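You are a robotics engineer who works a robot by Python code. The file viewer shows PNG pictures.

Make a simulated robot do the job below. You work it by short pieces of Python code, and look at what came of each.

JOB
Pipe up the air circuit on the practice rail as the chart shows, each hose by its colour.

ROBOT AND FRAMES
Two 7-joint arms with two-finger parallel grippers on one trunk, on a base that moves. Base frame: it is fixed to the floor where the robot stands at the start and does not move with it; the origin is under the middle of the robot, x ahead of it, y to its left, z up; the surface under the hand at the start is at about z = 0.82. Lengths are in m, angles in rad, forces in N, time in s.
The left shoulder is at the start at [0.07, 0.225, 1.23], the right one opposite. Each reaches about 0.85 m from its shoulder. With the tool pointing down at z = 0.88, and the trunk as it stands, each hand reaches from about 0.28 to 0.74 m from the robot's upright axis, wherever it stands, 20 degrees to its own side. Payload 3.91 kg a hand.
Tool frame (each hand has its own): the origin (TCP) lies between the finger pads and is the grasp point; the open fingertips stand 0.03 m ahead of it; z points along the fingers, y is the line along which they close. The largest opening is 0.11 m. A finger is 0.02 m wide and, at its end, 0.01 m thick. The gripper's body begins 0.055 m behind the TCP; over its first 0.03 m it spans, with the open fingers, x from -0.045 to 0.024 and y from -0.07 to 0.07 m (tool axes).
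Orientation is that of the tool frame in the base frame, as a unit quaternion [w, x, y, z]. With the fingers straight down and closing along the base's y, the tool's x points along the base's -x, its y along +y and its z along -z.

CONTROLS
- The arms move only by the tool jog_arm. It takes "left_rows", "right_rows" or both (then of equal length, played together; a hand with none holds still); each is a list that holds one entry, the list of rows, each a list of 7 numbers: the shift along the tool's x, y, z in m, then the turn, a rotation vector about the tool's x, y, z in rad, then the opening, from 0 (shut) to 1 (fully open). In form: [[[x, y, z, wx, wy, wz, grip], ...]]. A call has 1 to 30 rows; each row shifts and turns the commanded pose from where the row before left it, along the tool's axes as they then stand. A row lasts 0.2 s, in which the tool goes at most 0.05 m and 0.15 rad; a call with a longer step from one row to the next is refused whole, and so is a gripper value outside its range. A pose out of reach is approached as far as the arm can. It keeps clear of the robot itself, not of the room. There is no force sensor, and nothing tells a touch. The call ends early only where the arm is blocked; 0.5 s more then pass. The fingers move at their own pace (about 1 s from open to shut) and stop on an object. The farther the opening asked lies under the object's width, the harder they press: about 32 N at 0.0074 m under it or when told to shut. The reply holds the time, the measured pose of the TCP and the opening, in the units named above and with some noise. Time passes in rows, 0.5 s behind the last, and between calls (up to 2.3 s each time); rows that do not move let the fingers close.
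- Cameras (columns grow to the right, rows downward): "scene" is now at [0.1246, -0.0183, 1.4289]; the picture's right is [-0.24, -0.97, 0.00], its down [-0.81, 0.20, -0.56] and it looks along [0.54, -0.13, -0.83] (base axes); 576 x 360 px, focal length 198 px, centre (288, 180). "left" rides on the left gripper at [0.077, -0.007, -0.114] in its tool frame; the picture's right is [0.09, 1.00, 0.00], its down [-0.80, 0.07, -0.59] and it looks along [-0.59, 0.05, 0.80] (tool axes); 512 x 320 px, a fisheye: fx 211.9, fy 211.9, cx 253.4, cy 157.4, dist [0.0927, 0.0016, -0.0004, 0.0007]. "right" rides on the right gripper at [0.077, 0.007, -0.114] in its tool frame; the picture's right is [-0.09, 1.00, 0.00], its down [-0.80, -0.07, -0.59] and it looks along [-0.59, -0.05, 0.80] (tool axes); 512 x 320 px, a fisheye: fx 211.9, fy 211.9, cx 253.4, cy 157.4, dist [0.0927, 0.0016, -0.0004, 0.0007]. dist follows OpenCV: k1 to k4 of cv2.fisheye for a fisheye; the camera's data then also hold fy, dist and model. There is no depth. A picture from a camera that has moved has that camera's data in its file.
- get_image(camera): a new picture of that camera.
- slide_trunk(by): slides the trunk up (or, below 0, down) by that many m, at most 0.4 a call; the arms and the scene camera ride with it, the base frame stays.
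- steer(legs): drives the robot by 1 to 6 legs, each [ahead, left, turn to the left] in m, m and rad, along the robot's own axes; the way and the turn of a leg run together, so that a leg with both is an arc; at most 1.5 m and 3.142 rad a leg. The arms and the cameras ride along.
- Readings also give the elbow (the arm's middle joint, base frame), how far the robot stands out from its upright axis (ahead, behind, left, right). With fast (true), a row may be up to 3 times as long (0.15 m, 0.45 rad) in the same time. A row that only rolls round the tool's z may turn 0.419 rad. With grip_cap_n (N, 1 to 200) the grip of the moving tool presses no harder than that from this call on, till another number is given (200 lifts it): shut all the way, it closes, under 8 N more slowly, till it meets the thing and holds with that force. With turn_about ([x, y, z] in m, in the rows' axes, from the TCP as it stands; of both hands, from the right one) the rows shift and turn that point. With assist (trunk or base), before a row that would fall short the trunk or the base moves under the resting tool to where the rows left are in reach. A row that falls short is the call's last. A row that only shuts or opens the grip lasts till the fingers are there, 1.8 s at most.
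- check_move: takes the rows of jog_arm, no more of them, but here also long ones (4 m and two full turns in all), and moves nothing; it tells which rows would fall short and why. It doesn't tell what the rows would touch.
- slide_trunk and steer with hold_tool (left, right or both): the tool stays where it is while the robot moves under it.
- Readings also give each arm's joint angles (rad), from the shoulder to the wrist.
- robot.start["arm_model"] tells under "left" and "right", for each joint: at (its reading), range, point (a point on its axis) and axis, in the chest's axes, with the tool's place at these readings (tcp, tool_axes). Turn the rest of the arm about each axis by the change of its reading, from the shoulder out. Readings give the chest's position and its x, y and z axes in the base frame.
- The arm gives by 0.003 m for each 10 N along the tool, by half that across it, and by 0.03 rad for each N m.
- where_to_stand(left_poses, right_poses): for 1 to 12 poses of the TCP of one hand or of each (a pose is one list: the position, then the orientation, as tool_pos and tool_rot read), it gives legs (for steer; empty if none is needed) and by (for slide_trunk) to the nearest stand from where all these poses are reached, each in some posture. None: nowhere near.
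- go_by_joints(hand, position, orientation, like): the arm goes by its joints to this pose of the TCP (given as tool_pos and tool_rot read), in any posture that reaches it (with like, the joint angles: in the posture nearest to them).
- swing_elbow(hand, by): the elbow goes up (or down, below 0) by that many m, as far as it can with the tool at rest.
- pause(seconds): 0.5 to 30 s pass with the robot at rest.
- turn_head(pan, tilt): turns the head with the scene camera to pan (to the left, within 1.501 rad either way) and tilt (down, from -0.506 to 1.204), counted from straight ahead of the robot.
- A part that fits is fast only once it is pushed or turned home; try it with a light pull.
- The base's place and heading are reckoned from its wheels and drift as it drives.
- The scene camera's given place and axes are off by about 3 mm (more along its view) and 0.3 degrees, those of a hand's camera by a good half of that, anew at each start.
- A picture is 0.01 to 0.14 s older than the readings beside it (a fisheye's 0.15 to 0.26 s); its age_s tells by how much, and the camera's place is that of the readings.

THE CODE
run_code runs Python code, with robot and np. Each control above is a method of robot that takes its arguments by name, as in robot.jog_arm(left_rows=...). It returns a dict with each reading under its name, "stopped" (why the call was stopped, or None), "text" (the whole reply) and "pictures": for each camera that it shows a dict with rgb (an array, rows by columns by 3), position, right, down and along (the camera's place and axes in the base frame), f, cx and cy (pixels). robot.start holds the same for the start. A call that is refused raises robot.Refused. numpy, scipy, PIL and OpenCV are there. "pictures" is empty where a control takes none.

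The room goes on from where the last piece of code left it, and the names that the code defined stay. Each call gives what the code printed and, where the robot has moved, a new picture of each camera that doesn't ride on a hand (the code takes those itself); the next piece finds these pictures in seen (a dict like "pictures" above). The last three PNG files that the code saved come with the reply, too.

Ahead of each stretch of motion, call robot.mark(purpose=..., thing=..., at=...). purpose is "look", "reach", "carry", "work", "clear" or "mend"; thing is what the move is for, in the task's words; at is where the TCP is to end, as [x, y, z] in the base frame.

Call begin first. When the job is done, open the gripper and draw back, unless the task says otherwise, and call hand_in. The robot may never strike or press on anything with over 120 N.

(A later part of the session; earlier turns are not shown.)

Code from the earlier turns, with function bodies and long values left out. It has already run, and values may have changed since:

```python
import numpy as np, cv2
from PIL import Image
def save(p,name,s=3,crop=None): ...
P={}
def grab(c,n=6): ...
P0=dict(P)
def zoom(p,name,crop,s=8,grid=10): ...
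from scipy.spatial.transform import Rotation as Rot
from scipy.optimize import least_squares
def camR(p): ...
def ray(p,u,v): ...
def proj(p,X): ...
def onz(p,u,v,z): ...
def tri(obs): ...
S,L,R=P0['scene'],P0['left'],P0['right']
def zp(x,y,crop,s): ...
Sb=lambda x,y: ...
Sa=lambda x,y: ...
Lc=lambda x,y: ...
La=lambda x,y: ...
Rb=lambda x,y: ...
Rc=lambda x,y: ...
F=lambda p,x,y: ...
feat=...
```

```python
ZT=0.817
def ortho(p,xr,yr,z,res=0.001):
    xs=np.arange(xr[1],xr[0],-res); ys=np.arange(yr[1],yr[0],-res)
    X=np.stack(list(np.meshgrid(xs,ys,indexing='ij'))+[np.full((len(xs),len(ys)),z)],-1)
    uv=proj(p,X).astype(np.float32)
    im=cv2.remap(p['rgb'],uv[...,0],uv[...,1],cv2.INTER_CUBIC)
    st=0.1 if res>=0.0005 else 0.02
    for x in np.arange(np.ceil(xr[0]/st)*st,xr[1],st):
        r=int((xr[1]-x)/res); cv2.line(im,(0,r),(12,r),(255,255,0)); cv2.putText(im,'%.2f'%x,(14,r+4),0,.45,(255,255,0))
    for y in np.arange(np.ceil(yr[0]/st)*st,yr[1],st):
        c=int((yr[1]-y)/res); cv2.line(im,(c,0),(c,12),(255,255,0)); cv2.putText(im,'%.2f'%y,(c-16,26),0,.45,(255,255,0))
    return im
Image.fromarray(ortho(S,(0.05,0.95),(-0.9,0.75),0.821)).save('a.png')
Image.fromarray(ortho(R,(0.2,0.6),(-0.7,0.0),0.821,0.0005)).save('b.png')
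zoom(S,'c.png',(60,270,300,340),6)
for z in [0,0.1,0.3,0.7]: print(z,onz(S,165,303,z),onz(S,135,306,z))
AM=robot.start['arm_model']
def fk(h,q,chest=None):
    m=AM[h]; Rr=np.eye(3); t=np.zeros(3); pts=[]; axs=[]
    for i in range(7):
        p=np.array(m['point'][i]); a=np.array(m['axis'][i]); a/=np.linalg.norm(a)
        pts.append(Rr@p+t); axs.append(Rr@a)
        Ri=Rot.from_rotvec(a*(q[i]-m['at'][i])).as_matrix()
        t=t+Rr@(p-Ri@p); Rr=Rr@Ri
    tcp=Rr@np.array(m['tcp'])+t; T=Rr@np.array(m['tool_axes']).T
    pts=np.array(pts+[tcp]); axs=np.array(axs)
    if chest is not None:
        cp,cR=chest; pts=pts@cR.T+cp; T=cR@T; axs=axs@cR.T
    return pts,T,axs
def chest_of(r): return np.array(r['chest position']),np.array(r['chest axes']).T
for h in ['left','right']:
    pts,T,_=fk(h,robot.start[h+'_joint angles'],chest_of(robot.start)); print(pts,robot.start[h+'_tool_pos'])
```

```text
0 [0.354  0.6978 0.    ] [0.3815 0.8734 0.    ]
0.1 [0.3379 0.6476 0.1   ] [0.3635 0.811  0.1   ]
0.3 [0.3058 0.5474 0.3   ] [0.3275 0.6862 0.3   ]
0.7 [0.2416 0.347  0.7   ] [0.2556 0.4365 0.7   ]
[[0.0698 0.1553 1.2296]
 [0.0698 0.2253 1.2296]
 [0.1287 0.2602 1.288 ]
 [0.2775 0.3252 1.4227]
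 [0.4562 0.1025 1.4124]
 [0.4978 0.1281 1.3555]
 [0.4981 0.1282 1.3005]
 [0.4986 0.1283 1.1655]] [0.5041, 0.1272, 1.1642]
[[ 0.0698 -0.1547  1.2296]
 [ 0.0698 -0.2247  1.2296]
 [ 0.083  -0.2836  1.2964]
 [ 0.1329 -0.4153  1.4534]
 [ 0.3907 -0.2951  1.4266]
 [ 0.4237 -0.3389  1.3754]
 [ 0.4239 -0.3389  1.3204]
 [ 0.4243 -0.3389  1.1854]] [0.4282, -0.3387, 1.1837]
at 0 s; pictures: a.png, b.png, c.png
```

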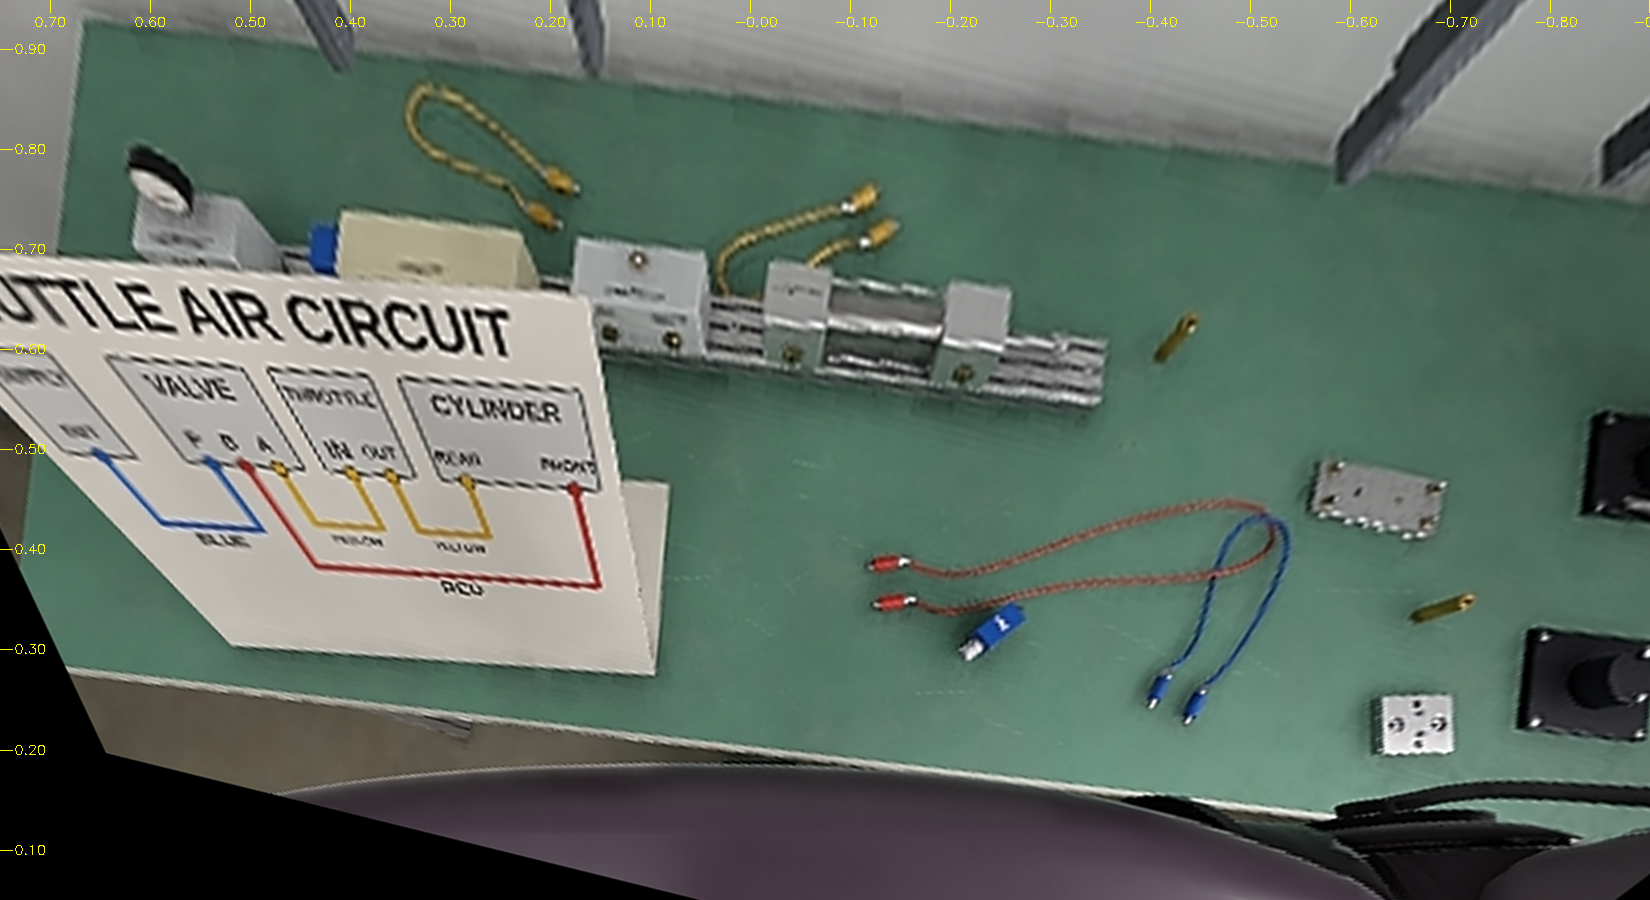

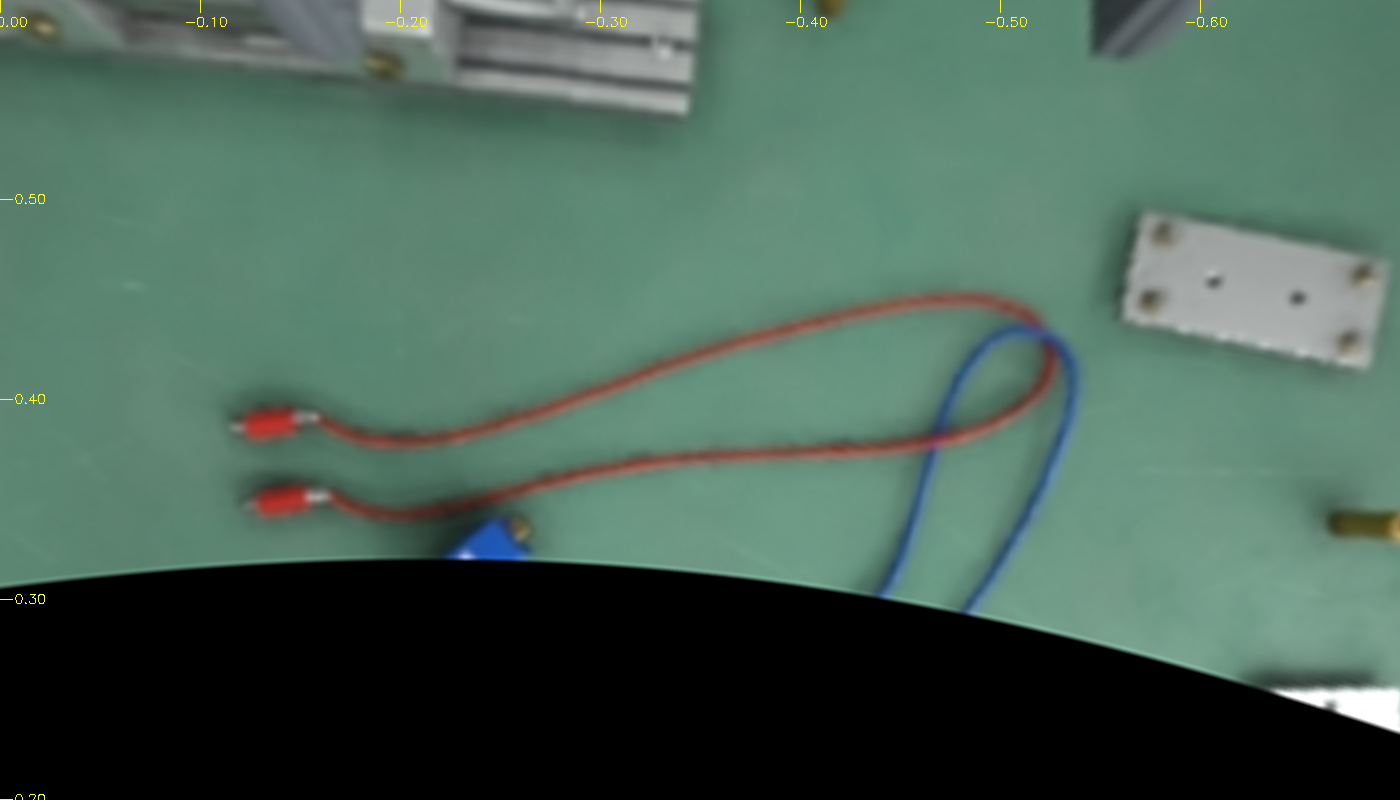

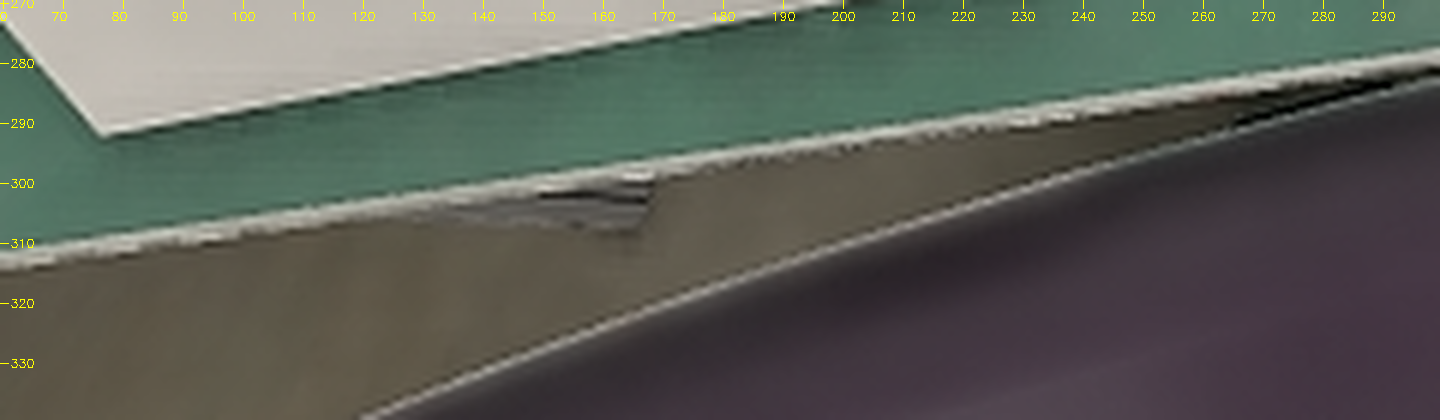

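```python
A_RAIL=np.radians(-6.8)
U=np.array([np.cos(A_RAIL),np.sin(A_RAIL),0]); V=np.array([-np.sin(A_RAIL),np.cos(A_RAIL),0]); Z=np.array([0,0,1.])
def Rdown(psi,roll=0,pitch=0):
    # psi (deg): heading of the plug's tip = -tool x
    return Rot.from_euler('z',psi,degrees=True).as_matrix()@np.diag([-1.,1,-1])@Rot.from_euler('xy',[roll,pitch],degrees=True).as_matrix()
def quat(Rm): x,y,z,w=Rot.from_matrix(Rm).as_quat(); return [float(w),float(x),float(y),float(z)]
def q2R(q): return Rot.from_quat([q[1],q[2],q[3],q[0]]).as_matrix()
def _K(a): return np.array([[0,-a[2],a[1]],[a[2],0,-a[0]],[-a[1],a[0],0]])
_M={h:dict(P=np.array(AM[h]['point']),A=np.array(AM[h]['axis'])/np.linalg.norm(AM[h]['axis'],axis=1)[:,None],at=np.array(AM[h]['at']),rg=np.array(AM[h]['range']),tcp=np.array(AM[h]['tcp']),T=np.array(AM[h]['tool_axes']).T) for h in AM}
for h in _M:
    _M[h]['K']=[_K(a) for a in _M[h]['A']]; _M[h]['K2']=[k@k for k in _M[h]['K']]
def fk(h,q,chest):
    m=_M[h]; t,Rr=chest; pts=np.zeros((8,3)); axs=np.zeros((7,3)); I=np.eye(3)
    for i in range(7):
        p=m['P'][i]; pts[i]=Rr@p+t; axs[i]=Rr@m['A'][i]; a=q[i]-m['at'][i]
        Rr=Rr@(I+np.sin(a)*m['K'][i]+(1-np.cos(a))*m['K2'][i]); t=pts[i]-Rr@p
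    pts[7]=Rr@m['tcp']+t
    return pts,Rr@m['T'],axs
def ik(h,pos,Rm,chest,q0,it=60,mg=0.02):
    rg=_M[h]['rg']; lo=rg[:,0]+mg; hi=rg[:,1]-mg; q=np.clip(np.array(q0,float),lo,hi)
    for k in range(it):
        pts,T,axs=fk(h,q,chest)
        e=np.r_[pos-pts[7],0.3*Rot.from_matrix(Rm@T.T).as_rotvec()]
        if np.linalg.norm(e)<2e-4: return q,True
        J=np.r_[np.cross(axs,pts[7]-pts[:7]).T,0.3*axs.T]
        for _ in range(3):
            dq=J.T@np.linalg.solve(J@J.T+(1e-4+0.05*e@e)*np.eye(6),e)
            bad=((q<=lo+1e-9)&(dq<0))|((q>=hi-1e-9)&(dq>0))
            if not bad.any(): break
            J[:,bad]=0
        dq*=min(1,0.5/max(abs(dq).max(),1e-9)); q=np.clip(q+dq,lo,hi)
    return q,False
def chest_at(x,y,th,z=1.2294): return np.array([x+0.005*np.cos(th),y+0.005*np.sin(th),z]),Rot.from_euler('z',th).as_matrix()
CH=np.array([[0.4295,0.0825,1.08],[0.4590,0.505,1.08],[0.3054,0.5191,0.817],[0.276,0.0963,0.817]])
def chart_dist(X):
    o=CH[3]; a=CH[2]-o; b=CH[0]-o; X=np.atleast_2d(X)-o
    s=np.clip(X@a/(a@a),0,1); t=np.clip(X@b/(b@b),0,1)
    return np.linalg.norm(X-s[:,None]*a-t[:,None]*b,axis=1)
def arm_clear(pts):
    seg=np.concatenate([np.linspace(pts[i],pts[j],12) for i,j in [(1,3),(3,4),(4,5),(5,6)]])
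    return chart_dist(seg).min()
rng=np.random.default_rng(0)
def sols(h,pos,Rm,chest,n=40):
    rg=_M[h]['rg']; out=[]
    for i in range(n):
        q,ok=ik(h,np.array(pos),Rm,chest,rng.uniform(rg[:,0],rg[:,1]))
        if ok:
            pts=fk(h,q,chest)[0]; out.append((q,pts,arm_clear(pts),np.minimum(q-rg[:,0],rg[:,1]-q).min()))
    return out
PORT={k:tri(feat[k])[0] for k in ['SUP','V3','V2','V1','TIN','TOUT','REAR','FRONT']}
c0=chest_of(robot.start)
import time; t0=time.time()
for h,k in [('left','SUP'),('left','V3'),('left','V1'),('left','TIN'),('left','REAR'),('right','TOUT'),('right','REAR'),('right','FRONT')]:
    ss=sols(h,PORT[k]-0.02*U+0.025*Z,Rdown(-6.8),c0,60)
    print(h,k,len(ss))
    for q,pts,c,m in sorted(ss,key=lambda s:-s[1][3][2])[::max(1,len(ss)//6)]: print('   ',q.round(2),'elbow',pts[3].round(2),'clr %.3f m %.2f'%(c,m))
print(time.time()-t0)
```

```text
left SUP 13
    [ 1.26  0.56 -0.11  0.05 -0.9  -1.23  0.24] elbow [0.32 0.38 1.17] clr 0.042 m 0.02
    [ 1.25  0.56 -0.1   0.07 -0.9  -1.24  0.25] elbow [0.32 0.38 1.17] clr 0.041 m 0.03
    [ 1.25  0.35  0.36  0.12  0.91 -1.27 -1.45] elbow [0.34 0.34 1.16] clr 0.049 m 0.08
    [ 1.16  0.34  0.3   0.27  0.88 -1.38 -1.41] elbow [0.34 0.33 1.13] clr 0.031 m 0.23
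    [ 1.07  0.53  0.16  0.34 -0.84 -1.43  0.17] elbow [0.3  0.38 1.12] clr 0.014 m 0.30
    [ 0.95  0.47  0.3   0.53 -0.62 -1.56 -0.04] elbow [0.3  0.37 1.09] clr 0.005 m 0.45
    [ 0.9   0.36  0.26  0.66  0.26 -1.62 -0.82] elbow [0.3  0.34 1.07] clr 0.005 m 0.39
left V3 26
    [ 1.67 -0.18  2.15  1.04  1.12  0.36 -2.61] elbow [0.37 0.19 1.25] clr 0.113 m 0.22
    [ 1.4   0.65 -1.56  0.89 -1.42 -0.05  1.69] elbow [0.32 0.39 1.19] clr 0.087 m 0.05
    [ 1.38  0.65 -1.49  0.88 -1.44 -0.09  1.67] elbow [0.32 0.39 1.18] clr 0.084 m 0.02
    [ 1.37  0.65 -1.48  0.88 -1.45 -0.1   1.67] elbow [0.32 0.39 1.18] clr 0.084 m 0.02
    [ 0.68  0.06  0.45  1.13 -0.87 -1.88  0.33] elbow [0.27 0.25 1.01] clr 0.004 m 0.12
    [ 0.61  0.18 -0.01  1.2   0.55 -1.86 -0.75] elbow [0.26 0.28 1.  ] clr 0.004 m 0.15
    [ 0.59  0.11  0.21  1.25 -0.11 -1.84 -0.25] elbow [0.25 0.26 0.99] clr 0.008 m 0.16
left V1 28
    [ 1.88 -0.31  2.54  1.29  0.78  0.51 -2.73] elbow [0.35 0.14 1.3 ] clr 0.113 m 0.02
    [ 1.57  0.54 -1.9   1.14 -1.27  0.14  2.07] elbow [0.34 0.36 1.22] clr 0.103 m 0.19
    [ 1.4   0.56 -1.56  1.07 -1.43 -0.09  1.96] elbow [0.33 0.37 1.19] clr 0.087 m 0.03
    [ 1.39  0.56 -1.54  1.07 -1.44 -0.1   1.95] elbow [0.33 0.37 1.18] clr 0.085 m 0.03
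    [ 0.65  0.17 -0.4   1.2   1.09 -1.99 -0.94] elbow [0.26 0.27 1.  ] clr 0.006 m 0.02
    [ 0.57 -0.08  0.28  1.3  -0.7  -1.92  0.35] elbow [0.25 0.21 0.99] clr 0.007 m 0.09
    [ 0.52  0.05 -0.07  1.36  0.27 -1.89 -0.34] elbow [0.24 0.24 0.98] clr 0.007 m 0.12
left TIN 22
    [ 1.66  0.32 -2.05  1.21 -1.17  0.24  2.37] elbow [0.36 0.3  1.25] clr 0.111 m 0.30
    [ 1.42  0.36 -1.61  1.11 -1.43 -0.08  2.19] elbow [0.35 0.31 1.19] clr 0.089 m 0.04
    [ 1.42  0.36 -1.59  1.1  -1.44 -0.09  2.19] elbow [0.35 0.31 1.19] clr 0.088 m 0.03
    [ 1.41  0.36 -1.57  1.1  -1.45 -0.11  2.18] elbow [0.35 0.31 1.18] clr 0.086 m 0.02
    [ 0.59 -0.26  0.25  1.25 -1.03 -1.99  0.8 ] elbow [0.25 0.15 1.  ] clr 0.003 m 0.02
    [ 0.64  0.05 -0.55  1.25  1.03 -1.99 -0.67] elbow [0.26 0.23 1.  ] clr 0.003 m 0.02
    [ 0.64  0.05 -0.55  1.25  1.03 -1.99 -0.67] elbow [0.26 0.23 1.  ] clr 0.003 m 0.02
    [ 0.49 -0.08 -0.19  1.39  0.06 -1.89  0.02] elbow [0.23 0.2  0.98] clr 0.003 m 0.12
left REAR 24
    [ 1.42 -0.12 -1.62  0.77 -1.44 -0.08  2.33] elbow [0.36 0.17 1.18] clr 0.089 m 0.02
    [ 1.41 -0.12 -1.61  0.76 -1.45 -0.1   2.33] elbow [0.36 0.17 1.18] clr 0.088 m 0.02
    [ 0.83 -0.37 -0.73  0.77  1.44 -1.89 -0.81] elbow [0.28 0.11 1.06] clr 0.067 m 0.02
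    [ 0.62 -0.36 -0.18  1.09 -0.74 -1.84  0.96] elbow [0.25 0.12 1.01] clr 0.021 m 0.04
    [ 0.61 -0.27 -0.55  1.15  0.46 -1.83  0.03] elbow [0.25 0.13 1.01] clr 0.047 m 0.13
    [ 0.58 -0.31 -0.35  1.17 -0.21 -1.82  0.55] elbow [0.24 0.13 1.  ] clr 0.032 m 0.09
right TOUT 24
    [ 1.64 -0.34 -2.29  0.72 -1.08  0.57  2.88] elbow [ 0.35 -0.11  1.23] clr 0.100 m 0.06
    [ 1.46 -0.35 -1.83  0.44 -1.38  0.16  2.5 ] elbow [ 0.34 -0.1   1.19] clr 0.115 m 0.05
    [ 1.25 -0.33 -0.81  0.29 -1.45 -0.9   2.13] elbow [ 0.34 -0.11  1.15] clr 0.135 m 0.02
    [ 0.92 -0.36 -0.18  0.62 -1.21 -1.64  1.73] elbow [ 0.3  -0.11  1.08] clr 0.133 m 0.04
    [ 0.72 -0.38 -0.55  0.92  0.62 -1.75  0.15] elbow [ 0.26 -0.1   1.03] clr 0.054 m 0.02
    [ 0.69 -0.37 -0.51  0.97  0.4  -1.75  0.34] elbow [ 0.26 -0.11  1.03] clr 0.064 m 0.04
right REAR 19
    [ 1.64  0.13 -2.01  1.17 -1.19  0.23  2.76] elbow [ 0.37 -0.24  1.24] clr 0.166 m 0.24
    [ 1.45  0.17 -1.66  1.08 -1.42 -0.06  2.6 ] elbow [ 0.37 -0.26  1.19] clr 0.173 m 0.05
    [ 1.42  0.17 -1.6   1.06 -1.45 -0.11  2.58] elbow [ 0.37 -0.26  1.18] clr 0.173 m 0.02
    [ 0.66 -0.07 -0.71  1.21  1.07 -1.99 -0.29] elbow [ 0.27 -0.19  1.  ] clr 0.119 m 0.02
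    [ 0.62 -0.08 -0.65  1.25  0.93 -1.96 -0.19] elbow [ 0.26 -0.19  1.  ] clr 0.122 m 0.05
    [ 0.48 -0.24 -0.18  1.35 -0.38 -1.9   0.76] elbow [ 0.22 -0.15  0.98] clr 0.171 m 0.11
    [ 0.49 -0.17 -0.34  1.37  0.05 -1.89  0.45] elbow [ 0.22 -0.17  0.98] clr 0.159 m 0.12
right FRONT 24
    [ 1.56  0.62 -1.82  1.43 -1.31  0.02  2.5 ] elbow [ 0.32 -0.38  1.22] clr 0.300 m 0.15
    [ 1.43  0.64 -1.62  1.4  -1.42 -0.09  2.45] elbow [ 0.32 -0.39  1.19] clr 0.300 m 0.04
    [ 1.4   0.64 -1.57  1.39 -1.45 -0.12  2.44] elbow [ 0.32 -0.39  1.19] clr 0.300 m 0.02
    [ 0.39  0.11 -0.25  1.59  0.49 -1.99 -0.14] elbow [ 0.2  -0.25  0.96] clr 0.270 m 0.02
    [ 0.37 -0.15  0.15  1.59 -0.49 -1.99  0.48] elbow [ 0.2  -0.18  0.96] clr 0.295 m 0.02
    [ 0.37  0.07 -0.18  1.6   0.32 -1.97 -0.03] elbow [ 0.2  -0.24  0.96] clr 0.276 m 0.03
18.912460565567017
at 0 s; pictures: none, as the robot has not moved
```

```python
qL0=np.array(robot.start['left_joint angles']); qR0=np.array(robot.start['right_joint angles'])
def best(h,pos,Rm,chest,seeds=None,n=10):
    rg=_M[h]['rg']; out=[]
    base=np.array([1.7,0.3,-2.0,1.1,-1.2,0.2,0.0])
    for i in range(n):
        q0=base+rng.normal(0,0.25,7); q0[6]=rng.uniform(-2.8,2.8)
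        q,ok=ik(h,np.array(pos),Rm,chest,q0,40)
        if ok:
            pts=fk(h,q,chest)[0]; out.append((q,pts,arm_clear(pts),np.minimum(q-rg[:,0],rg[:,1]-q).min()))
    return max(out,key=lambda s:s[1][3][2]) if out else None
def show(tag,s):
    print(tag, 'none' if s is None else (s[0].round(2).tolist(),'elb',s[1][3].round(2).tolist(),'clr %.3f m %.2f'%(s[2],s[3])))
def plugpose(c,psi,roll=0):
    Rm=Rdown(psi,roll); return np.array(c)-0.025*Rm[:,2],Rm
for (du,dv,th) in [(0,0,0),(0,0.15,-0.12),(0,0.2,-0.35),(0.04,0.15,-0.12),(0.07,0.15,-0.12)]:
    b=du*U+dv*V
    for tz in [1.2294,1.30]:
        ch=chest_at(b[0],b[1],th,tz)
        for roll in [0,-15]:
            p,Rm=plugpose([0.7328,0.2045,0.824],-120,roll)
            show(f'y1a {du} {dv} {th} {tz} roll {roll} z={Rm[:,2].round(2)}',best('left',p,Rm,ch))
        show('    SUP',best('left',PORT['SUP']-0.02*U+0.025*Z,Rdown(-6.8),ch))
for roll in [0,15,-15]:
    p,Rm=plugpose([0.7125,-0.1298,0.824],-65,roll)
    show(f'y2a roll {roll} z={Rm[:,2].round(2)}',best('right',p,Rm,c0))
```

```text
y1a 0 0 0 1.2294 roll 0 z=[ 0.  0. -1.] none
y1a 0 0 0 1.2294 roll -15 z=[ 0.22 -0.13 -0.97] ([1.46, 0.07, -2.55, 0.38, -0.58, 0.75, 0.38], 'elb', [0.37, 0.24, 1.18], 'clr 0.068 m 0.02')
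    SUP none
y1a 0 0 0 1.3 roll 0 z=[ 0.  0. -1.] none
y1a 0 0 0 1.3 roll -15 z=[ 0.22 -0.13 -0.97] none
    SUP none
y1a 0 0.15 -0.12 1.2294 roll 0 z=[ 0.  0. -1.] none
y1a 0 0.15 -0.12 1.2294 roll -15 z=[ 0.22 -0.13 -0.97] ([1.55, 0.11, -2.32, 0.69, -0.75, 0.43, 0.47], 'elb', [0.41, 0.35, 1.21], 'clr 0.103 m 0.25')
    SUP ([1.71, 0.85, -2.19, 1.14, -1.13, 0.29, 1.9], 'elb', [0.35, 0.55, 1.25], 'clr 0.112 m 0.33')
y1a 0 0.15 -0.12 1.3 roll 0 z=[ 0.  0. -1.] none
y1a 0 0.15 -0.12 1.3 roll -15 z=[ 0.22 -0.13 -0.97] ([1.29, -0.05, -2.36, 0.26, -0.7, 0.54, 0.38], 'elb', [0.39, 0.3, 1.2], 'clr 0.092 m 0.20')
    SUP ([1.49, 0.79, -2.08, 0.99, -1.05, 0.25, 1.85], 'elb', [0.36, 0.54, 1.27], 'clr 0.123 m 0.41')
y1a 0 0.2 -0.35 1.2294 roll 0 z=[ 0.  0. -1.] ([1.53, 0.11, -2.55, 0.51, -0.91, 0.79, 0.53], 'elb', [0.46, 0.3, 1.2], 'clr 0.115 m 0.02')
y1a 0 0.2 -0.35 1.2294 roll -15 z=[ 0.22 -0.13 -0.97] ([1.71, 0.4, -2.45, 1.09, -0.64, 0.31, 0.71], 'elb', [0.47, 0.39, 1.25], 'clr 0.145 m 0.12')
    SUP ([1.89, 1.22, -2.31, 1.45, -1.15, 0.15, 2.03], 'elb', [0.37, 0.61, 1.25], 'clr 0.124 m 0.26')
y1a 0 0.2 -0.35 1.3 roll 0 z=[ 0.  0. -1.] none
y1a 0 0.2 -0.35 1.3 roll -15 z=[ 0.22 -0.13 -0.97] ([1.55, 0.31, -2.55, 0.92, -0.48, 0.33, 0.78], 'elb', [0.47, 0.36, 1.28], 'clr 0.154 m 0.02')
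    SUP ([1.69, 1.13, -2.34, 1.36, -0.94, 0.18, 2.06], 'elb', [0.39, 0.59, 1.3], 'clr 0.139 m 0.23')
y1a 0.04 0.15 -0.12 1.2294 roll 0 z=[ 0.  0. -1.] none
y1a 0.04 0.15 -0.12 1.2294 roll -15 z=[ 0.22 -0.13 -0.97] ([1.73, 0.17, -2.55, 1.08, -0.52, 0.38, 0.76], 'elb', [0.45, 0.36, 1.26], 'clr 0.142 m 0.02')
    SUP ([1.65, 1.02, -2.01, 1.33, -1.22, 0.13, 1.89], 'elb', [0.35, 0.58, 1.24], 'clr 0.115 m 0.24')
y1a 0.04 0.15 -0.12 1.3 roll 0 z=[ 0.  0. -1.] none
y1a 0.04 0.15 -0.12 1.3 roll -15 z=[ 0.22 -0.13 -0.97] ([1.52, 0.14, -2.48, 0.87, -0.52, 0.34, 0.67], 'elb', [0.45, 0.35, 1.27], 'clr 0.146 m 0.08')
    SUP ([1.65, 0.89, -2.32, 1.26, -0.92, 0.24, 2.0], 'elb', [0.38, 0.56, 1.3], 'clr 0.135 m 0.25')
y1a 0.07 0.15 -0.12 1.2294 roll 0 z=[ 0.  0. -1.] ([1.66, 0.03, -2.55, 0.84, -0.8, 0.67, 0.64], 'elb', [0.48, 0.32, 1.24], 'clr 0.156 m 0.02')
y1a 0.07 0.15 -0.12 1.2294 roll -15 z=[ 0.22 -0.13 -0.97] ([1.79, 0.23, -2.54, 1.25, -0.52, 0.29, 0.8], 'elb', [0.48, 0.38, 1.28], 'clr 0.161 m 0.02')
    SUP ([1.87, 1.07, -2.31, 1.5, -1.11, 0.17, 1.99], 'elb', [0.37, 0.59, 1.26], 'clr 0.125 m 0.25')
y1a 0.07 0.15 -0.12 1.3 roll 0 z=[ 0.  0. -1.] ([1.43, -0.05, -2.55, 0.55, -0.8, 0.67, 0.55], 'elb', [0.47, 0.3, 1.24], 'clr 0.152 m 0.02')
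y1a 0.07 0.15 -0.12 1.3 roll -15 z=[ 0.22 -0.13 -0.97] ([1.6, 0.18, -2.54, 1.08, -0.47, 0.25, 0.76], 'elb', [0.48, 0.36, 1.29], 'clr 0.169 m 0.02')
    SUP ([1.24, 1.08, -1.64, 1.32, -1.19, -0.06, 1.81], 'elb', [0.36, 0.59, 1.25], 'clr 0.126 m 0.27')
y2a roll 0 z=[ 0.  0. -1.] none
y2a roll 15 z=[-0.23 -0.11 -0.97] none
y2a roll -15 z=[ 0.23  0.11 -0.97] ([1.58, 0.03, -2.55, 0.65, -0.56, 0.58, -2.5], 'elb', [0.37, -0.22, 1.21], 'clr 0.274 m 0.02')
at 0 s; pictures: none, as the robot has not moved
```

```python
b2=onz(*Sb(1557,655),0.823); b2t=onz(*Sb(1564,696),0.823); print(b2,b2t)
for (dv,th) in [(-0.1,-0.6),(-0.15,-0.5),(-0.2,-0.5),(-0.25,-0.4),(-0.3,-0.35),(-0.3,-0.5)]:
    b=dv*V; ch=chest_at(b[0],b[1],th)
    print(dv,th,'robot frame',(ch[1].T@(b2-b)).round(2))
    for dz in [0,0.1,0.25]:
        p,Rm=plugpose(b2+[0,0,dz],155)
        show(f'   dz {dz}',best('left',p,Rm,ch))
b=0.2*V; ch=chest_at(b[0],b[1],-0.35)
for k in ['V3','V1','TIN']: show(k,best('left',PORT[k]-0.04*U+0.025*Z,Rdown(-6.8),ch))
for v in [0.03,-0.08]:
    p,Rm=plugpose(0.5*U+v*V+0.823*Z,-95); show('free',best('left',p,Rm,ch))
print(robot.where_to_stand(left_poses=[list(map(float,plugpose(b2,155)[0]))+quat(Rdown(155))])['text'])
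```

```text
[ 0.2469 -0.4441  0.823 ] [ 0.2266 -0.4351  0.823 ]
-0.1 -0.6 robot frame [ 0.41 -0.14  0.82]
   dz 0 ([1.75, -0.38, -2.23, 1.29, -0.9, 0.35, 0.33], 'elb', [0.33, -0.21, 1.27], 'clr 0.287 m 0.02')
   dz 0.1 ([1.99, -0.31, -2.09, 1.42, -0.98, 0.49, 0.37], 'elb', [0.33, -0.19, 1.34], 'clr 0.294 m 0.09')
   dz 0.25 ([2.44, -0.27, -2.09, 1.48, -0.82, 0.9, 0.48], 'elb', [0.28, -0.14, 1.44], 'clr 0.298 m 0.13')
-0.15 -0.5 robot frame [ 0.37 -0.13  0.82]
   dz 0 ([1.63, -0.28, -2.05, 1.38, -1.1, 0.15, 0.18], 'elb', [0.35, -0.21, 1.24], 'clr 0.294 m 0.12')
   dz 0.1 ([2.1, -0.32, -2.12, 1.59, -0.83, 0.5, 0.44], 'elb', [0.32, -0.2, 1.36], 'clr 0.320 m 0.09')
   dz 0.25 ([2.38, -0.2, -1.93, 1.58, -1.0, 0.78, 0.36], 'elb', [0.3, -0.15, 1.44], 'clr 0.322 m 0.20')
-0.2 -0.5 robot frame [ 0.36 -0.09  0.82]
   dz 0 ([1.83, -0.24, -2.22, 1.65, -0.85, 0.2, 0.37], 'elb', [0.35, -0.24, 1.29], 'clr 0.331 m 0.16')
   dz 0.1 ([1.87, -0.07, -1.9, 1.74, -1.18, 0.24, 0.3], 'elb', [0.38, -0.21, 1.31], 'clr 0.323 m 0.29')
   dz 0.25 ([2.41, -0.04, -1.92, 1.8, -0.98, 0.73, 0.41], 'elb', [0.31, -0.16, 1.45], 'clr 0.341 m 0.36')
-0.25 -0.4 robot frame [ 0.33 -0.07  0.82]
   dz 0 ([1.82, -0.2, -2.19, 1.75, -0.88, 0.13, 0.31], 'elb', [0.36, -0.25, 1.29], 'clr 0.353 m 0.20')
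   dz 0.1 ([2.08, -0.11, -2.04, 1.89, -0.92, 0.33, 0.38], 'elb', [0.34, -0.22, 1.37], 'clr 0.363 m 0.29')
   dz 0.25 ([2.48, 0.0, -1.92, 1.92, -0.89, 0.74, 0.41], 'elb', [0.29, -0.16, 1.46], 'clr 0.372 m 0.40')
-0.3 -0.35 robot frame [ 0.32 -0.04  0.82]
   dz 0 ([1.95, -0.21, -2.3, 1.9, -0.7, 0.13, 0.37], 'elb', [0.34, -0.28, 1.33], 'clr 0.393 m 0.19')
   dz 0.1 ([2.07, -0.01, -2.03, 2.02, -0.95, 0.26, 0.34], 'elb', [0.35, -0.22, 1.37], 'clr 0.385 m 0.39')
   dz 0.25 ([2.27, 0.15, -1.72, 2.02, -1.21, 0.61, 0.28], 'elb', [0.33, -0.17, 1.42], 'clr 0.388 m 0.26')
-0.3 -0.5 robot frame [0.32 0.01 0.82]
   dz 0 ([1.65, 0.16, -2.06, 1.97, -1.1, -0.11, 0.26], 'elb', [0.41, -0.25, 1.24], 'clr 0.352 m 0.37')
   dz 0.1 ([2.22, 0.05, -2.18, 2.16, -0.77, 0.27, 0.5], 'elb', [0.35, -0.25, 1.4], 'clr 0.393 m 0.36')
   dz 0.25 ([2.59, 0.23, -2.01, 2.18, -0.82, 0.71, 0.5], 'elb', [0.3, -0.17, 1.48], 'clr 0.395 m 0.33')
V3 ([1.85, 0.96, -2.25, 1.72, -1.11, 0.09, 2.53], 'elb', [0.42, 0.55, 1.27], 'clr 0.124 m 0.32')
V1 ([1.61, 0.76, -1.92, 1.64, -1.25, 0.01, 2.67], 'elb', [0.45, 0.49, 1.23], 'clr 0.122 m 0.21')
TIN ([1.6, 0.44, -1.91, 1.46, -1.25, 0.07, 2.83], 'elb', [0.47, 0.39, 1.23], 'clr 0.116 m 0.17')
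free ([1.71, -0.22, -2.34, 1.08, -0.89, 0.47, 1.68], 'elb', [0.41, 0.21, 1.26], 'clr 0.081 m 0.18')
free none
legs: [[0.0, -0.3, 0.0]]
by: 0.0
at 0 s; pictures: scene
```

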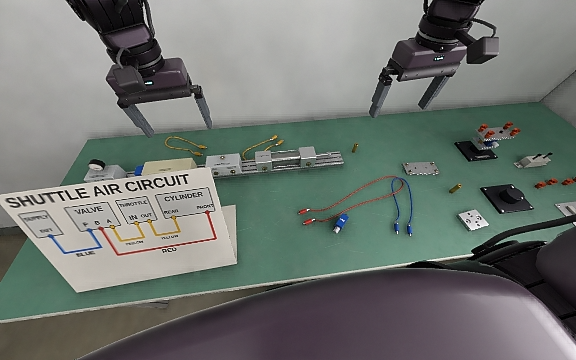

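```python
LAST=dict(robot.start)
CMD={h:(np.array(robot.start[h+'_tool_pos']),q2R(robot.start[h+'_tool_rot'])) for h in ['left','right']}
def meas(h,r=None):
    r=r or LAST; return np.array(r[h+'_tool_pos']),q2R(r[h+'_tool_rot'])
def psi_of(Rm): return np.degrees(np.arctan2(-Rm[1,0],-Rm[0,0]))
def report(r,hs=('left',)):
    print('t',r['time_s'],'stopped',r['stopped'],'base',r['robot x, y, heading'],'chest z',r['chest position'][2])
    for h in hs:
        p,Rm=meas(h,r); pts=fk(h,r[h+'_joint angles'],chest_of(r))[0]
        print(h,'pos',p,'uv',np.round([p@U,p@V],4),'psi %.1f'%psi_of(Rm),'z',Rm[:,2].round(3),'gap',r[h+'_finger_gap'],'q',r[h+'_joint angles'],'elbow',r[h+'_elbow'],'chart clr %.3f'%arm_clear(pts))
robot.mark(purpose='reach',thing='blue hose',at=[0.247,-0.444,0.848])
r=robot.steer(legs=[[0.005,-0.28,-0.35]]); LAST=r
print(r['text'])
```

```text
time_s: 2.6
left_tool_pos: [0.4722, -0.3208, 1.1629]
left_tool_rot: [0.0, 0.169, 0.986, 0.001]
left_finger_gap: 0.11
left_joint angles: [2.351, 0.398, -2.058, 1.555, -1.463, 0.705, 2.588]
left_elbow: [0.3253, -0.0602, 1.4228]
right_tool_pos: [0.2457, -0.7354, 1.1821]
right_tool_rot: [0.0, 0.17, 0.985, 0.002]
right_finger_gap: 0.1101
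right_joint angles: [-0.195, 2.428, 0.389, 1.855, -1.353, 0.817, 2.213]
right_elbow: [-0.0569, -0.7061, 1.4541]
trunk travel left (down, up): [-0.725, 0.215]
robot x, y, heading: [-0.0437, -0.2721, -0.34]
stands out: [0.555, 0.265, 0.4, 0.498]
chest position: [-0.04, -0.2746, 1.2299]
chest axes: [[0.9424, -0.3346, -0.0038], [0.3346, 0.9424, 0.002], [0.0029, -0.0031, 1.0]]
head pan, tilt: [-0.243, 0.974]
at 3 s; pictures: scene
```

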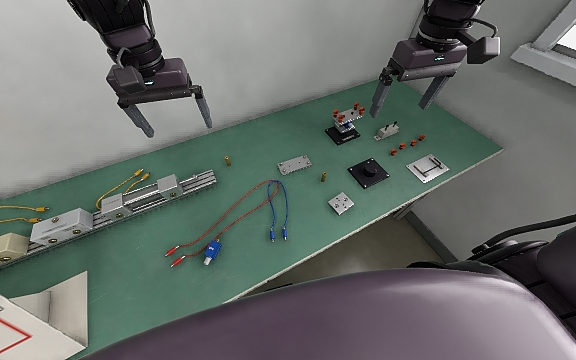

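```python
S1=grab('scene',4); L1=grab('left',6)
Image.fromarray(np.concatenate([ortho(S,(0.15,0.65),(-0.75,0.0),0.822,0.001),ortho(S1,(0.15,0.65),(-0.75,0.0),0.822,0.001)],1)).save('a.png')
zoom(S1,'b.png',(230,160,340,260),10)
save(L1,'c.png',3)
def sync(h): CMD[h]=meas(h)
sync('left'); sync('right')
def mkrows(h,wps,grip,g0=None,vmax=0.04,wmax=0.13,ease=True,start=None):
    """wps: list of (pos,R); rounded path through them; grip: opening in m (ramped from g0 if given)"""
    p0,R0=start or CMD[h]; ps=[np.array(p0)]+[np.array(w[0],float) for w in wps]; Rs=[R0]+[w[1] for w in wps]
    dP=[];dR=[]
    for i in range(len(wps)):
        rv=Rot.from_matrix(Rs[i].T@Rs[i+1]).as_rotvec(); n=60
        for k in range(n): dP.append(ps[i]+(ps[i+1]-ps[i])*k/n); dR.append(Rs[i]@Rot.from_rotvec(rv*k/n).as_matrix())
    dP.append(ps[-1]); dR.append(Rs[-1]); dP=np.array(dP); RR=Rot.from_matrix(np.array(dR))
    c=np.maximum(np.linalg.norm(np.diff(dP,axis=0),axis=1)/vmax,(RR[:-1].inv()*RR[1:]).magnitude()/wmax)+1e-9
    s=np.r_[0,np.cumsum(c)]; tot=s[-1]
    n=int(np.ceil(tot)); w=np.ones(max(n,1))
    if ease and tot>1.2: n=int(np.ceil(tot+1.0)); w=np.ones(n); w[0]=w[-1]=.5
    ss=np.cumsum(w)/w.sum()*tot
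    from scipy.spatial.transform import Slerp
    Pk=np.stack([np.interp(ss,s,dP[:,j]) for j in range(3)],1); Rk=Slerp(s,RR)(np.clip(ss,0,tot)).as_matrix()
    rows=[];p,Rm=np.array(p0),R0
    for k in range(len(ss)):
        g=grip if g0 is None else g0+(grip-g0)*min(1,(k+1)/max(1,0.7*len(ss)))
        rows.append([float(x) for x in np.r_[Rm.T@(Pk[k]-p),Rot.from_matrix(Rm.T@Rk[k]).as_rotvec(),np.clip(g/0.11,0,1)]]); p,Rm=Pk[k],Rk[k]
    return rows,list(zip(Pk,Rk))
def go(h,wps,grip,check=False,**kw):
    global LAST
    cap=kw.pop('cap',None)
    rows,poses=mkrows(h,wps,grip,**kw)
    if check:
        print(len(rows),'rows:',robot.check_move(**{h+'_rows':[rows[:30]]})['text']); return poses
    for i in range(0,len(rows),30):
        a={h+'_rows':[rows[i:i+30]]}
        if cap: a['grip_cap_n']=cap
        LAST=robot.jog_arm(**a); CMD[h]=poses[min(i+29,len(rows)-1)]
        if LAST['stopped']: print('STOPPED',LAST['text']); break
    report(LAST,(h,)); p,Rm=meas(h)
    print('   err mm',((p-CMD[h][0])*1000).round(1),'deg',np.degrees(Rot.from_matrix(Rm@CMD[h][1].T).as_rotvec()).round(2))
    return LAST
_=go('left',[([0.36,-0.40,1.10],Rdown(-115)),([0.26,-0.447,0.97],Rdown(155))],0.035,check=True,wmax=0.145)
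```

```text
24 rows: every row is in reach
at 3 s; pictures: scene, a.png, b.png, c.png
```

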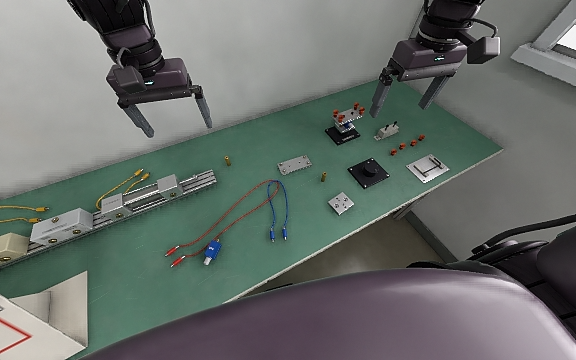

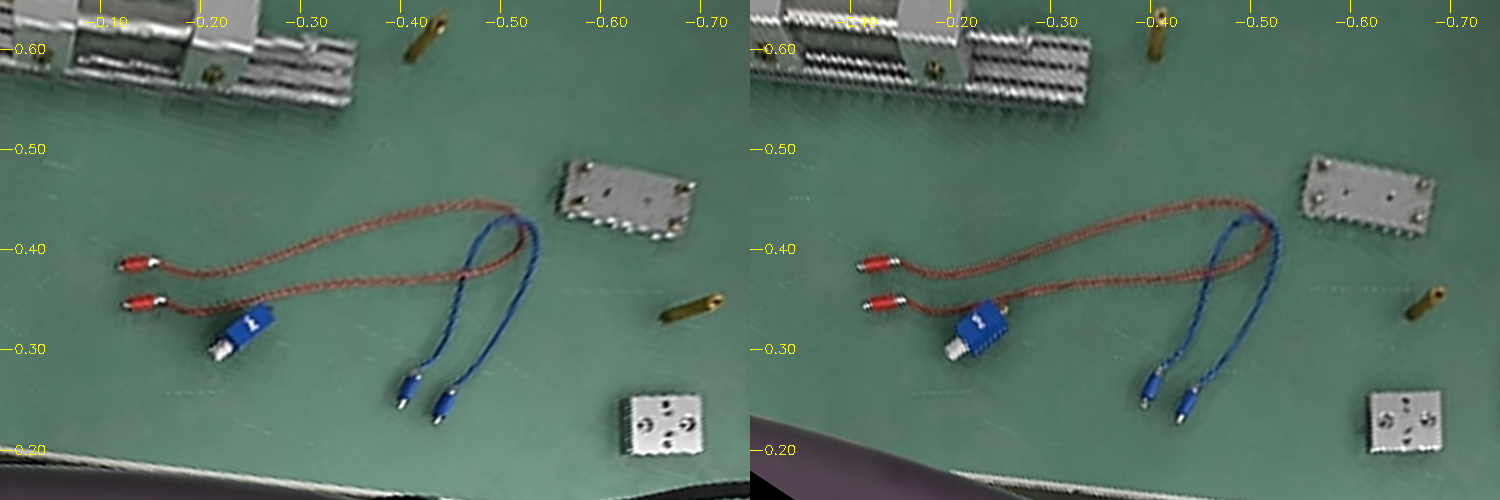

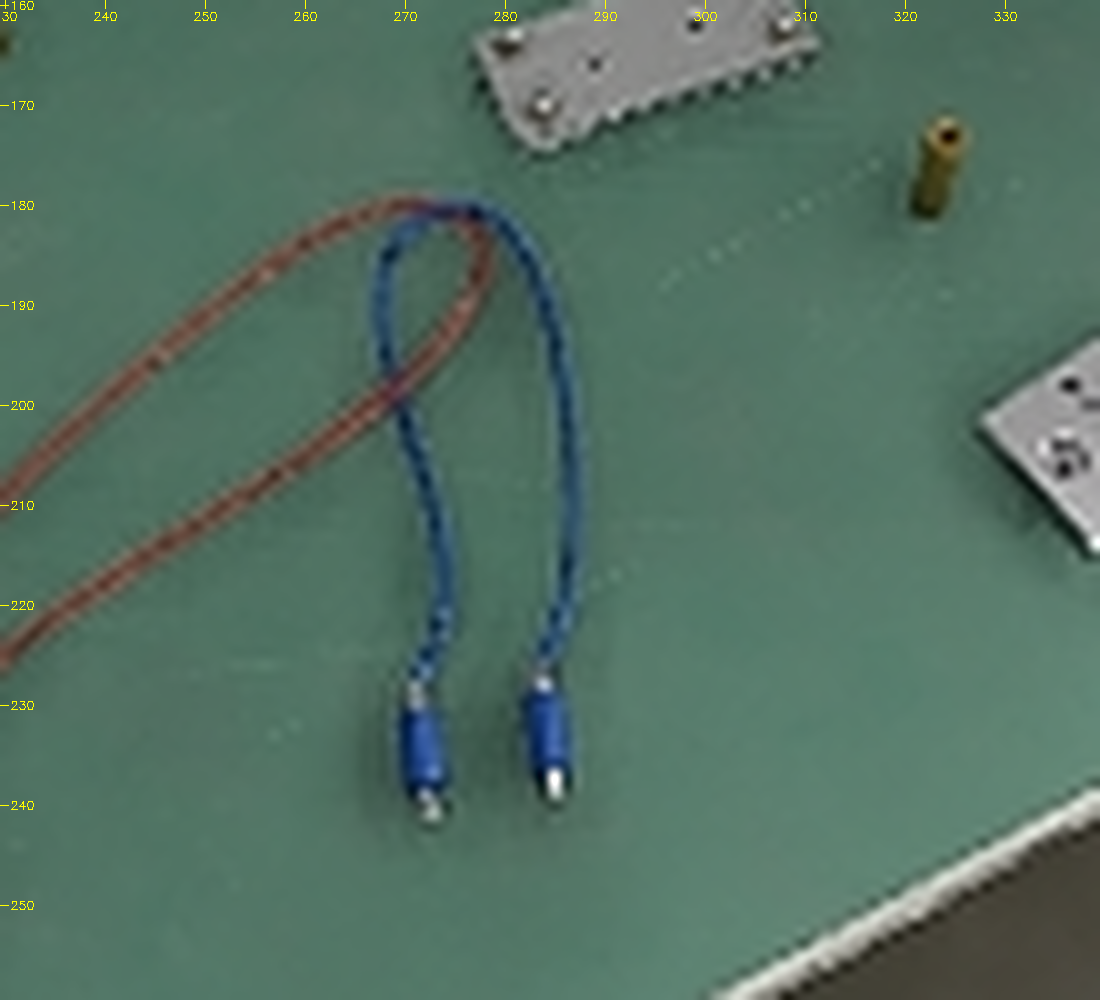

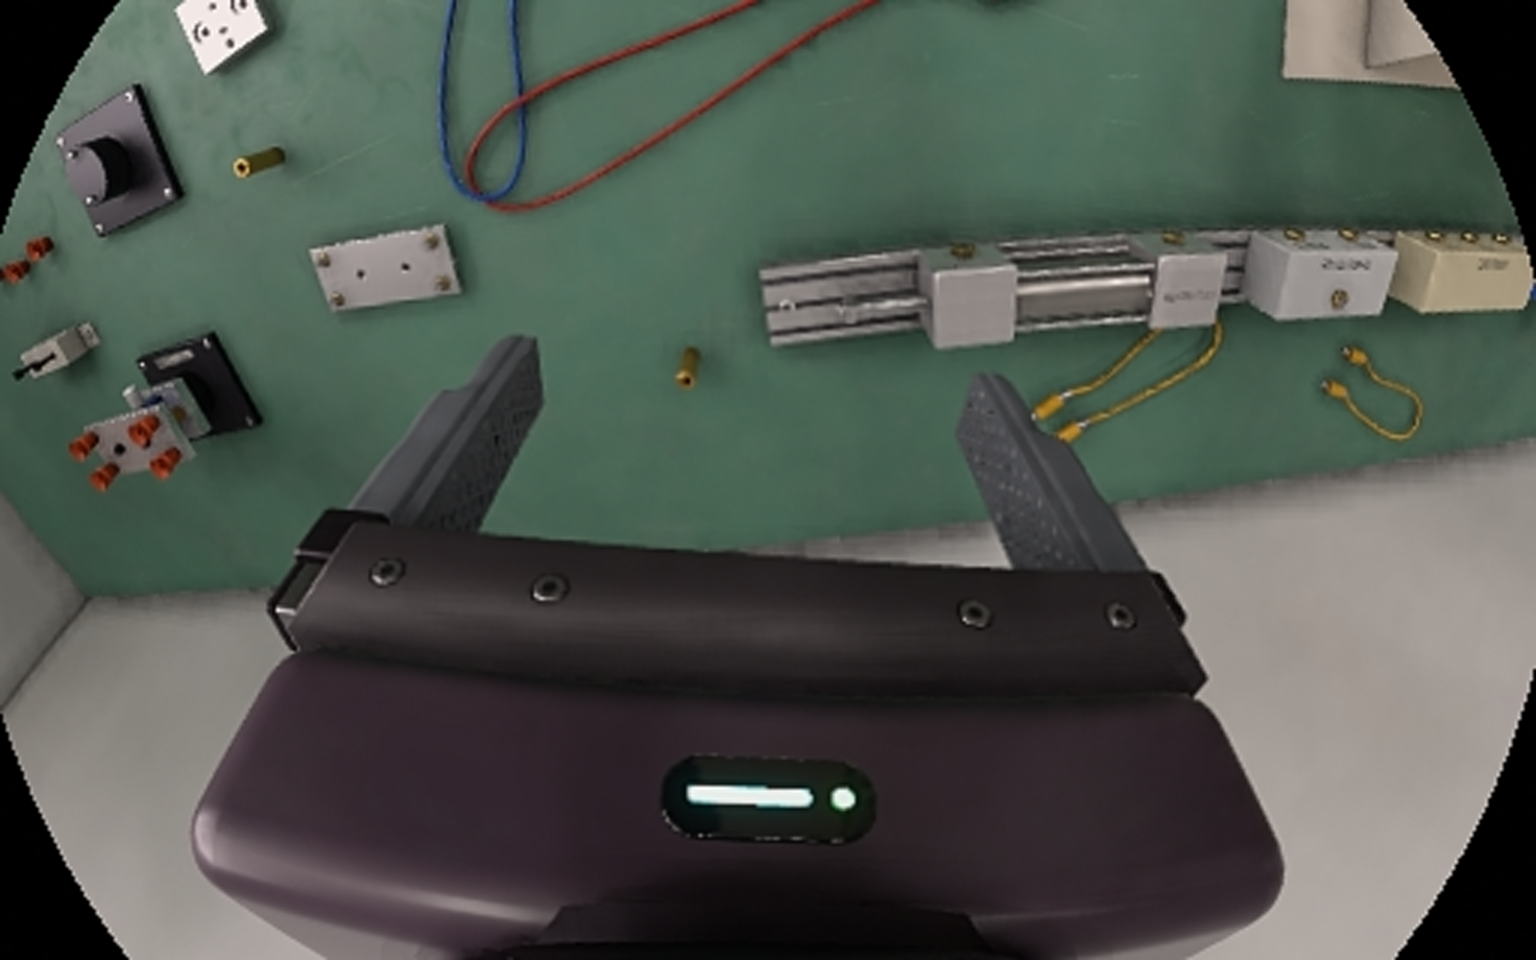

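```python
b2=onz(S1,*zp(547,728,(230,160),10),0.823); print(b2)
robot.mark(purpose='reach',thing='blue hose',at=[float(b2[0]),float(b2[1]),0.848])
go('left',[([0.35,-0.39,1.09],Rdown(-115)),([b2[0],b2[1],0.945],Rdown(155))],0.035,g0=0.11,wmax=0.145)
L2=grab('left',8); save(L2,'a.png',3)
print(proj(L2,b2))
```

```text
[ 0.2476 -0.4373  0.823 ]
t 8.6 stopped None base [-0.0437, -0.2721, -0.34] chest z 1.2297
left pos [ 0.2479 -0.433   0.948 ] uv [ 0.2974 -0.4006] psi 155.0 z [ 0.002 -0.    -1.   ] gap 0.0345 q [2.292, -0.168, -2.194, 1.993, -0.632, 0.38, 0.45] elbow [0.2896, -0.2212, 1.4157] chart clr 0.399
   err mm [0.3 4.3 3. ] deg [-0.02 -0.11  0.04]
[257.516   86.6819]
at 9 s; pictures: scene, a.png
```

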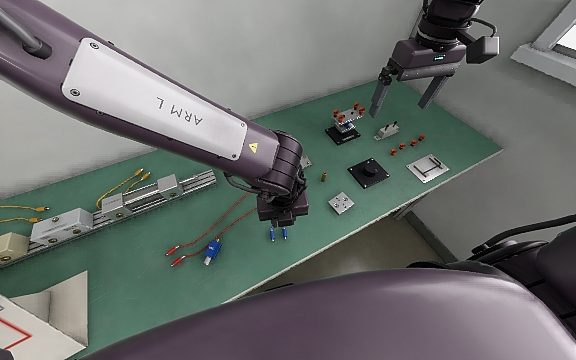

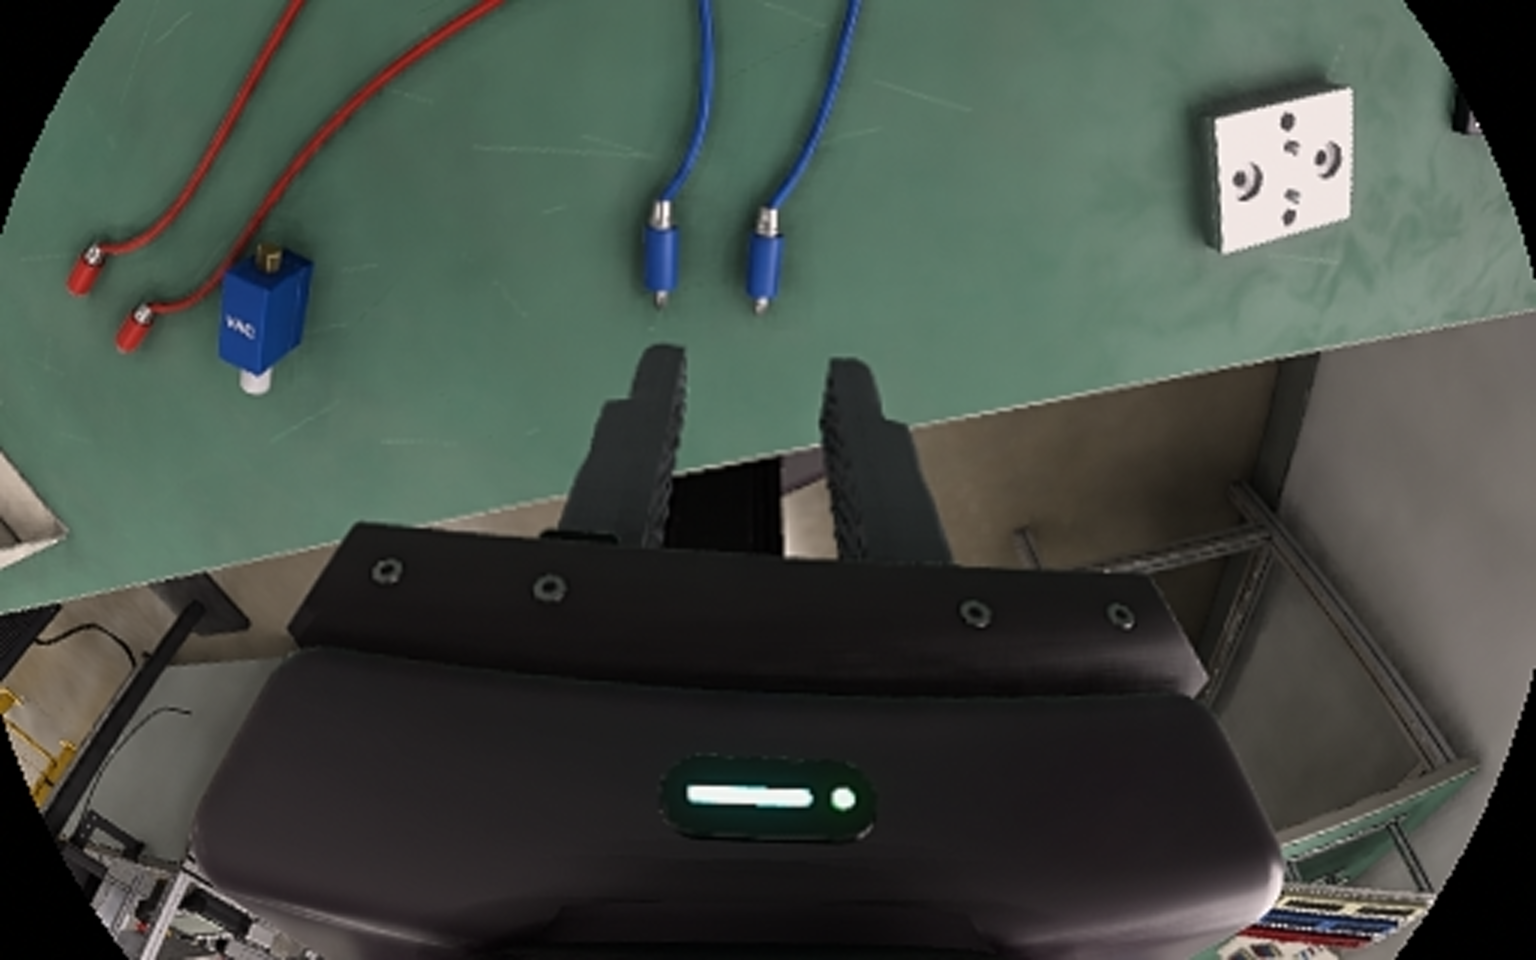

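```python
r=robot.get_image(camera='left'); print(r.keys()); print(r['text'])
print({k:v for k,v in L2.items() if k!='rgb'})
p,Rm=meas('left'); print(Rm.T@(L2['position']-p), Rm.T@camR(L2))
zoom(L2,'a.png',(195,55,305,155),11)
Image.fromarray(ortho(L2,(0.2,0.3),(-0.48,-0.36),0.823,0.0001)).save('b.png')
```

```text
dict_keys(['stopped', 'text', 'taken', 'pictures'])
taken
{'position': array([ 0.3201, -0.4587,  1.0624]), 'right': array([-0.3413, -0.9399, -0.0004]), 'down': array([-0.7564,  0.2745,  0.5938]), 'along': array([-0.558 ,  0.2029, -0.8046]), 'f': 211.9, 'cx': 253.4, 'cy': 157.4, 'fy': 211.9, 'dist': array([ 0.0927,  0.0016, -0.0004,  0.0007]), 'model': 'fisheye', 'age_s': 0.19, 'n_distinct': np.float32(2.6474519)}
[ 0.0765 -0.0072 -0.1142] [[ 0.0872 -0.8004 -0.5931]
 [ 0.9962  0.0701  0.0518]
 [ 0.0001 -0.5954  0.8035]]
at 9 s; pictures: a.png, b.png
```

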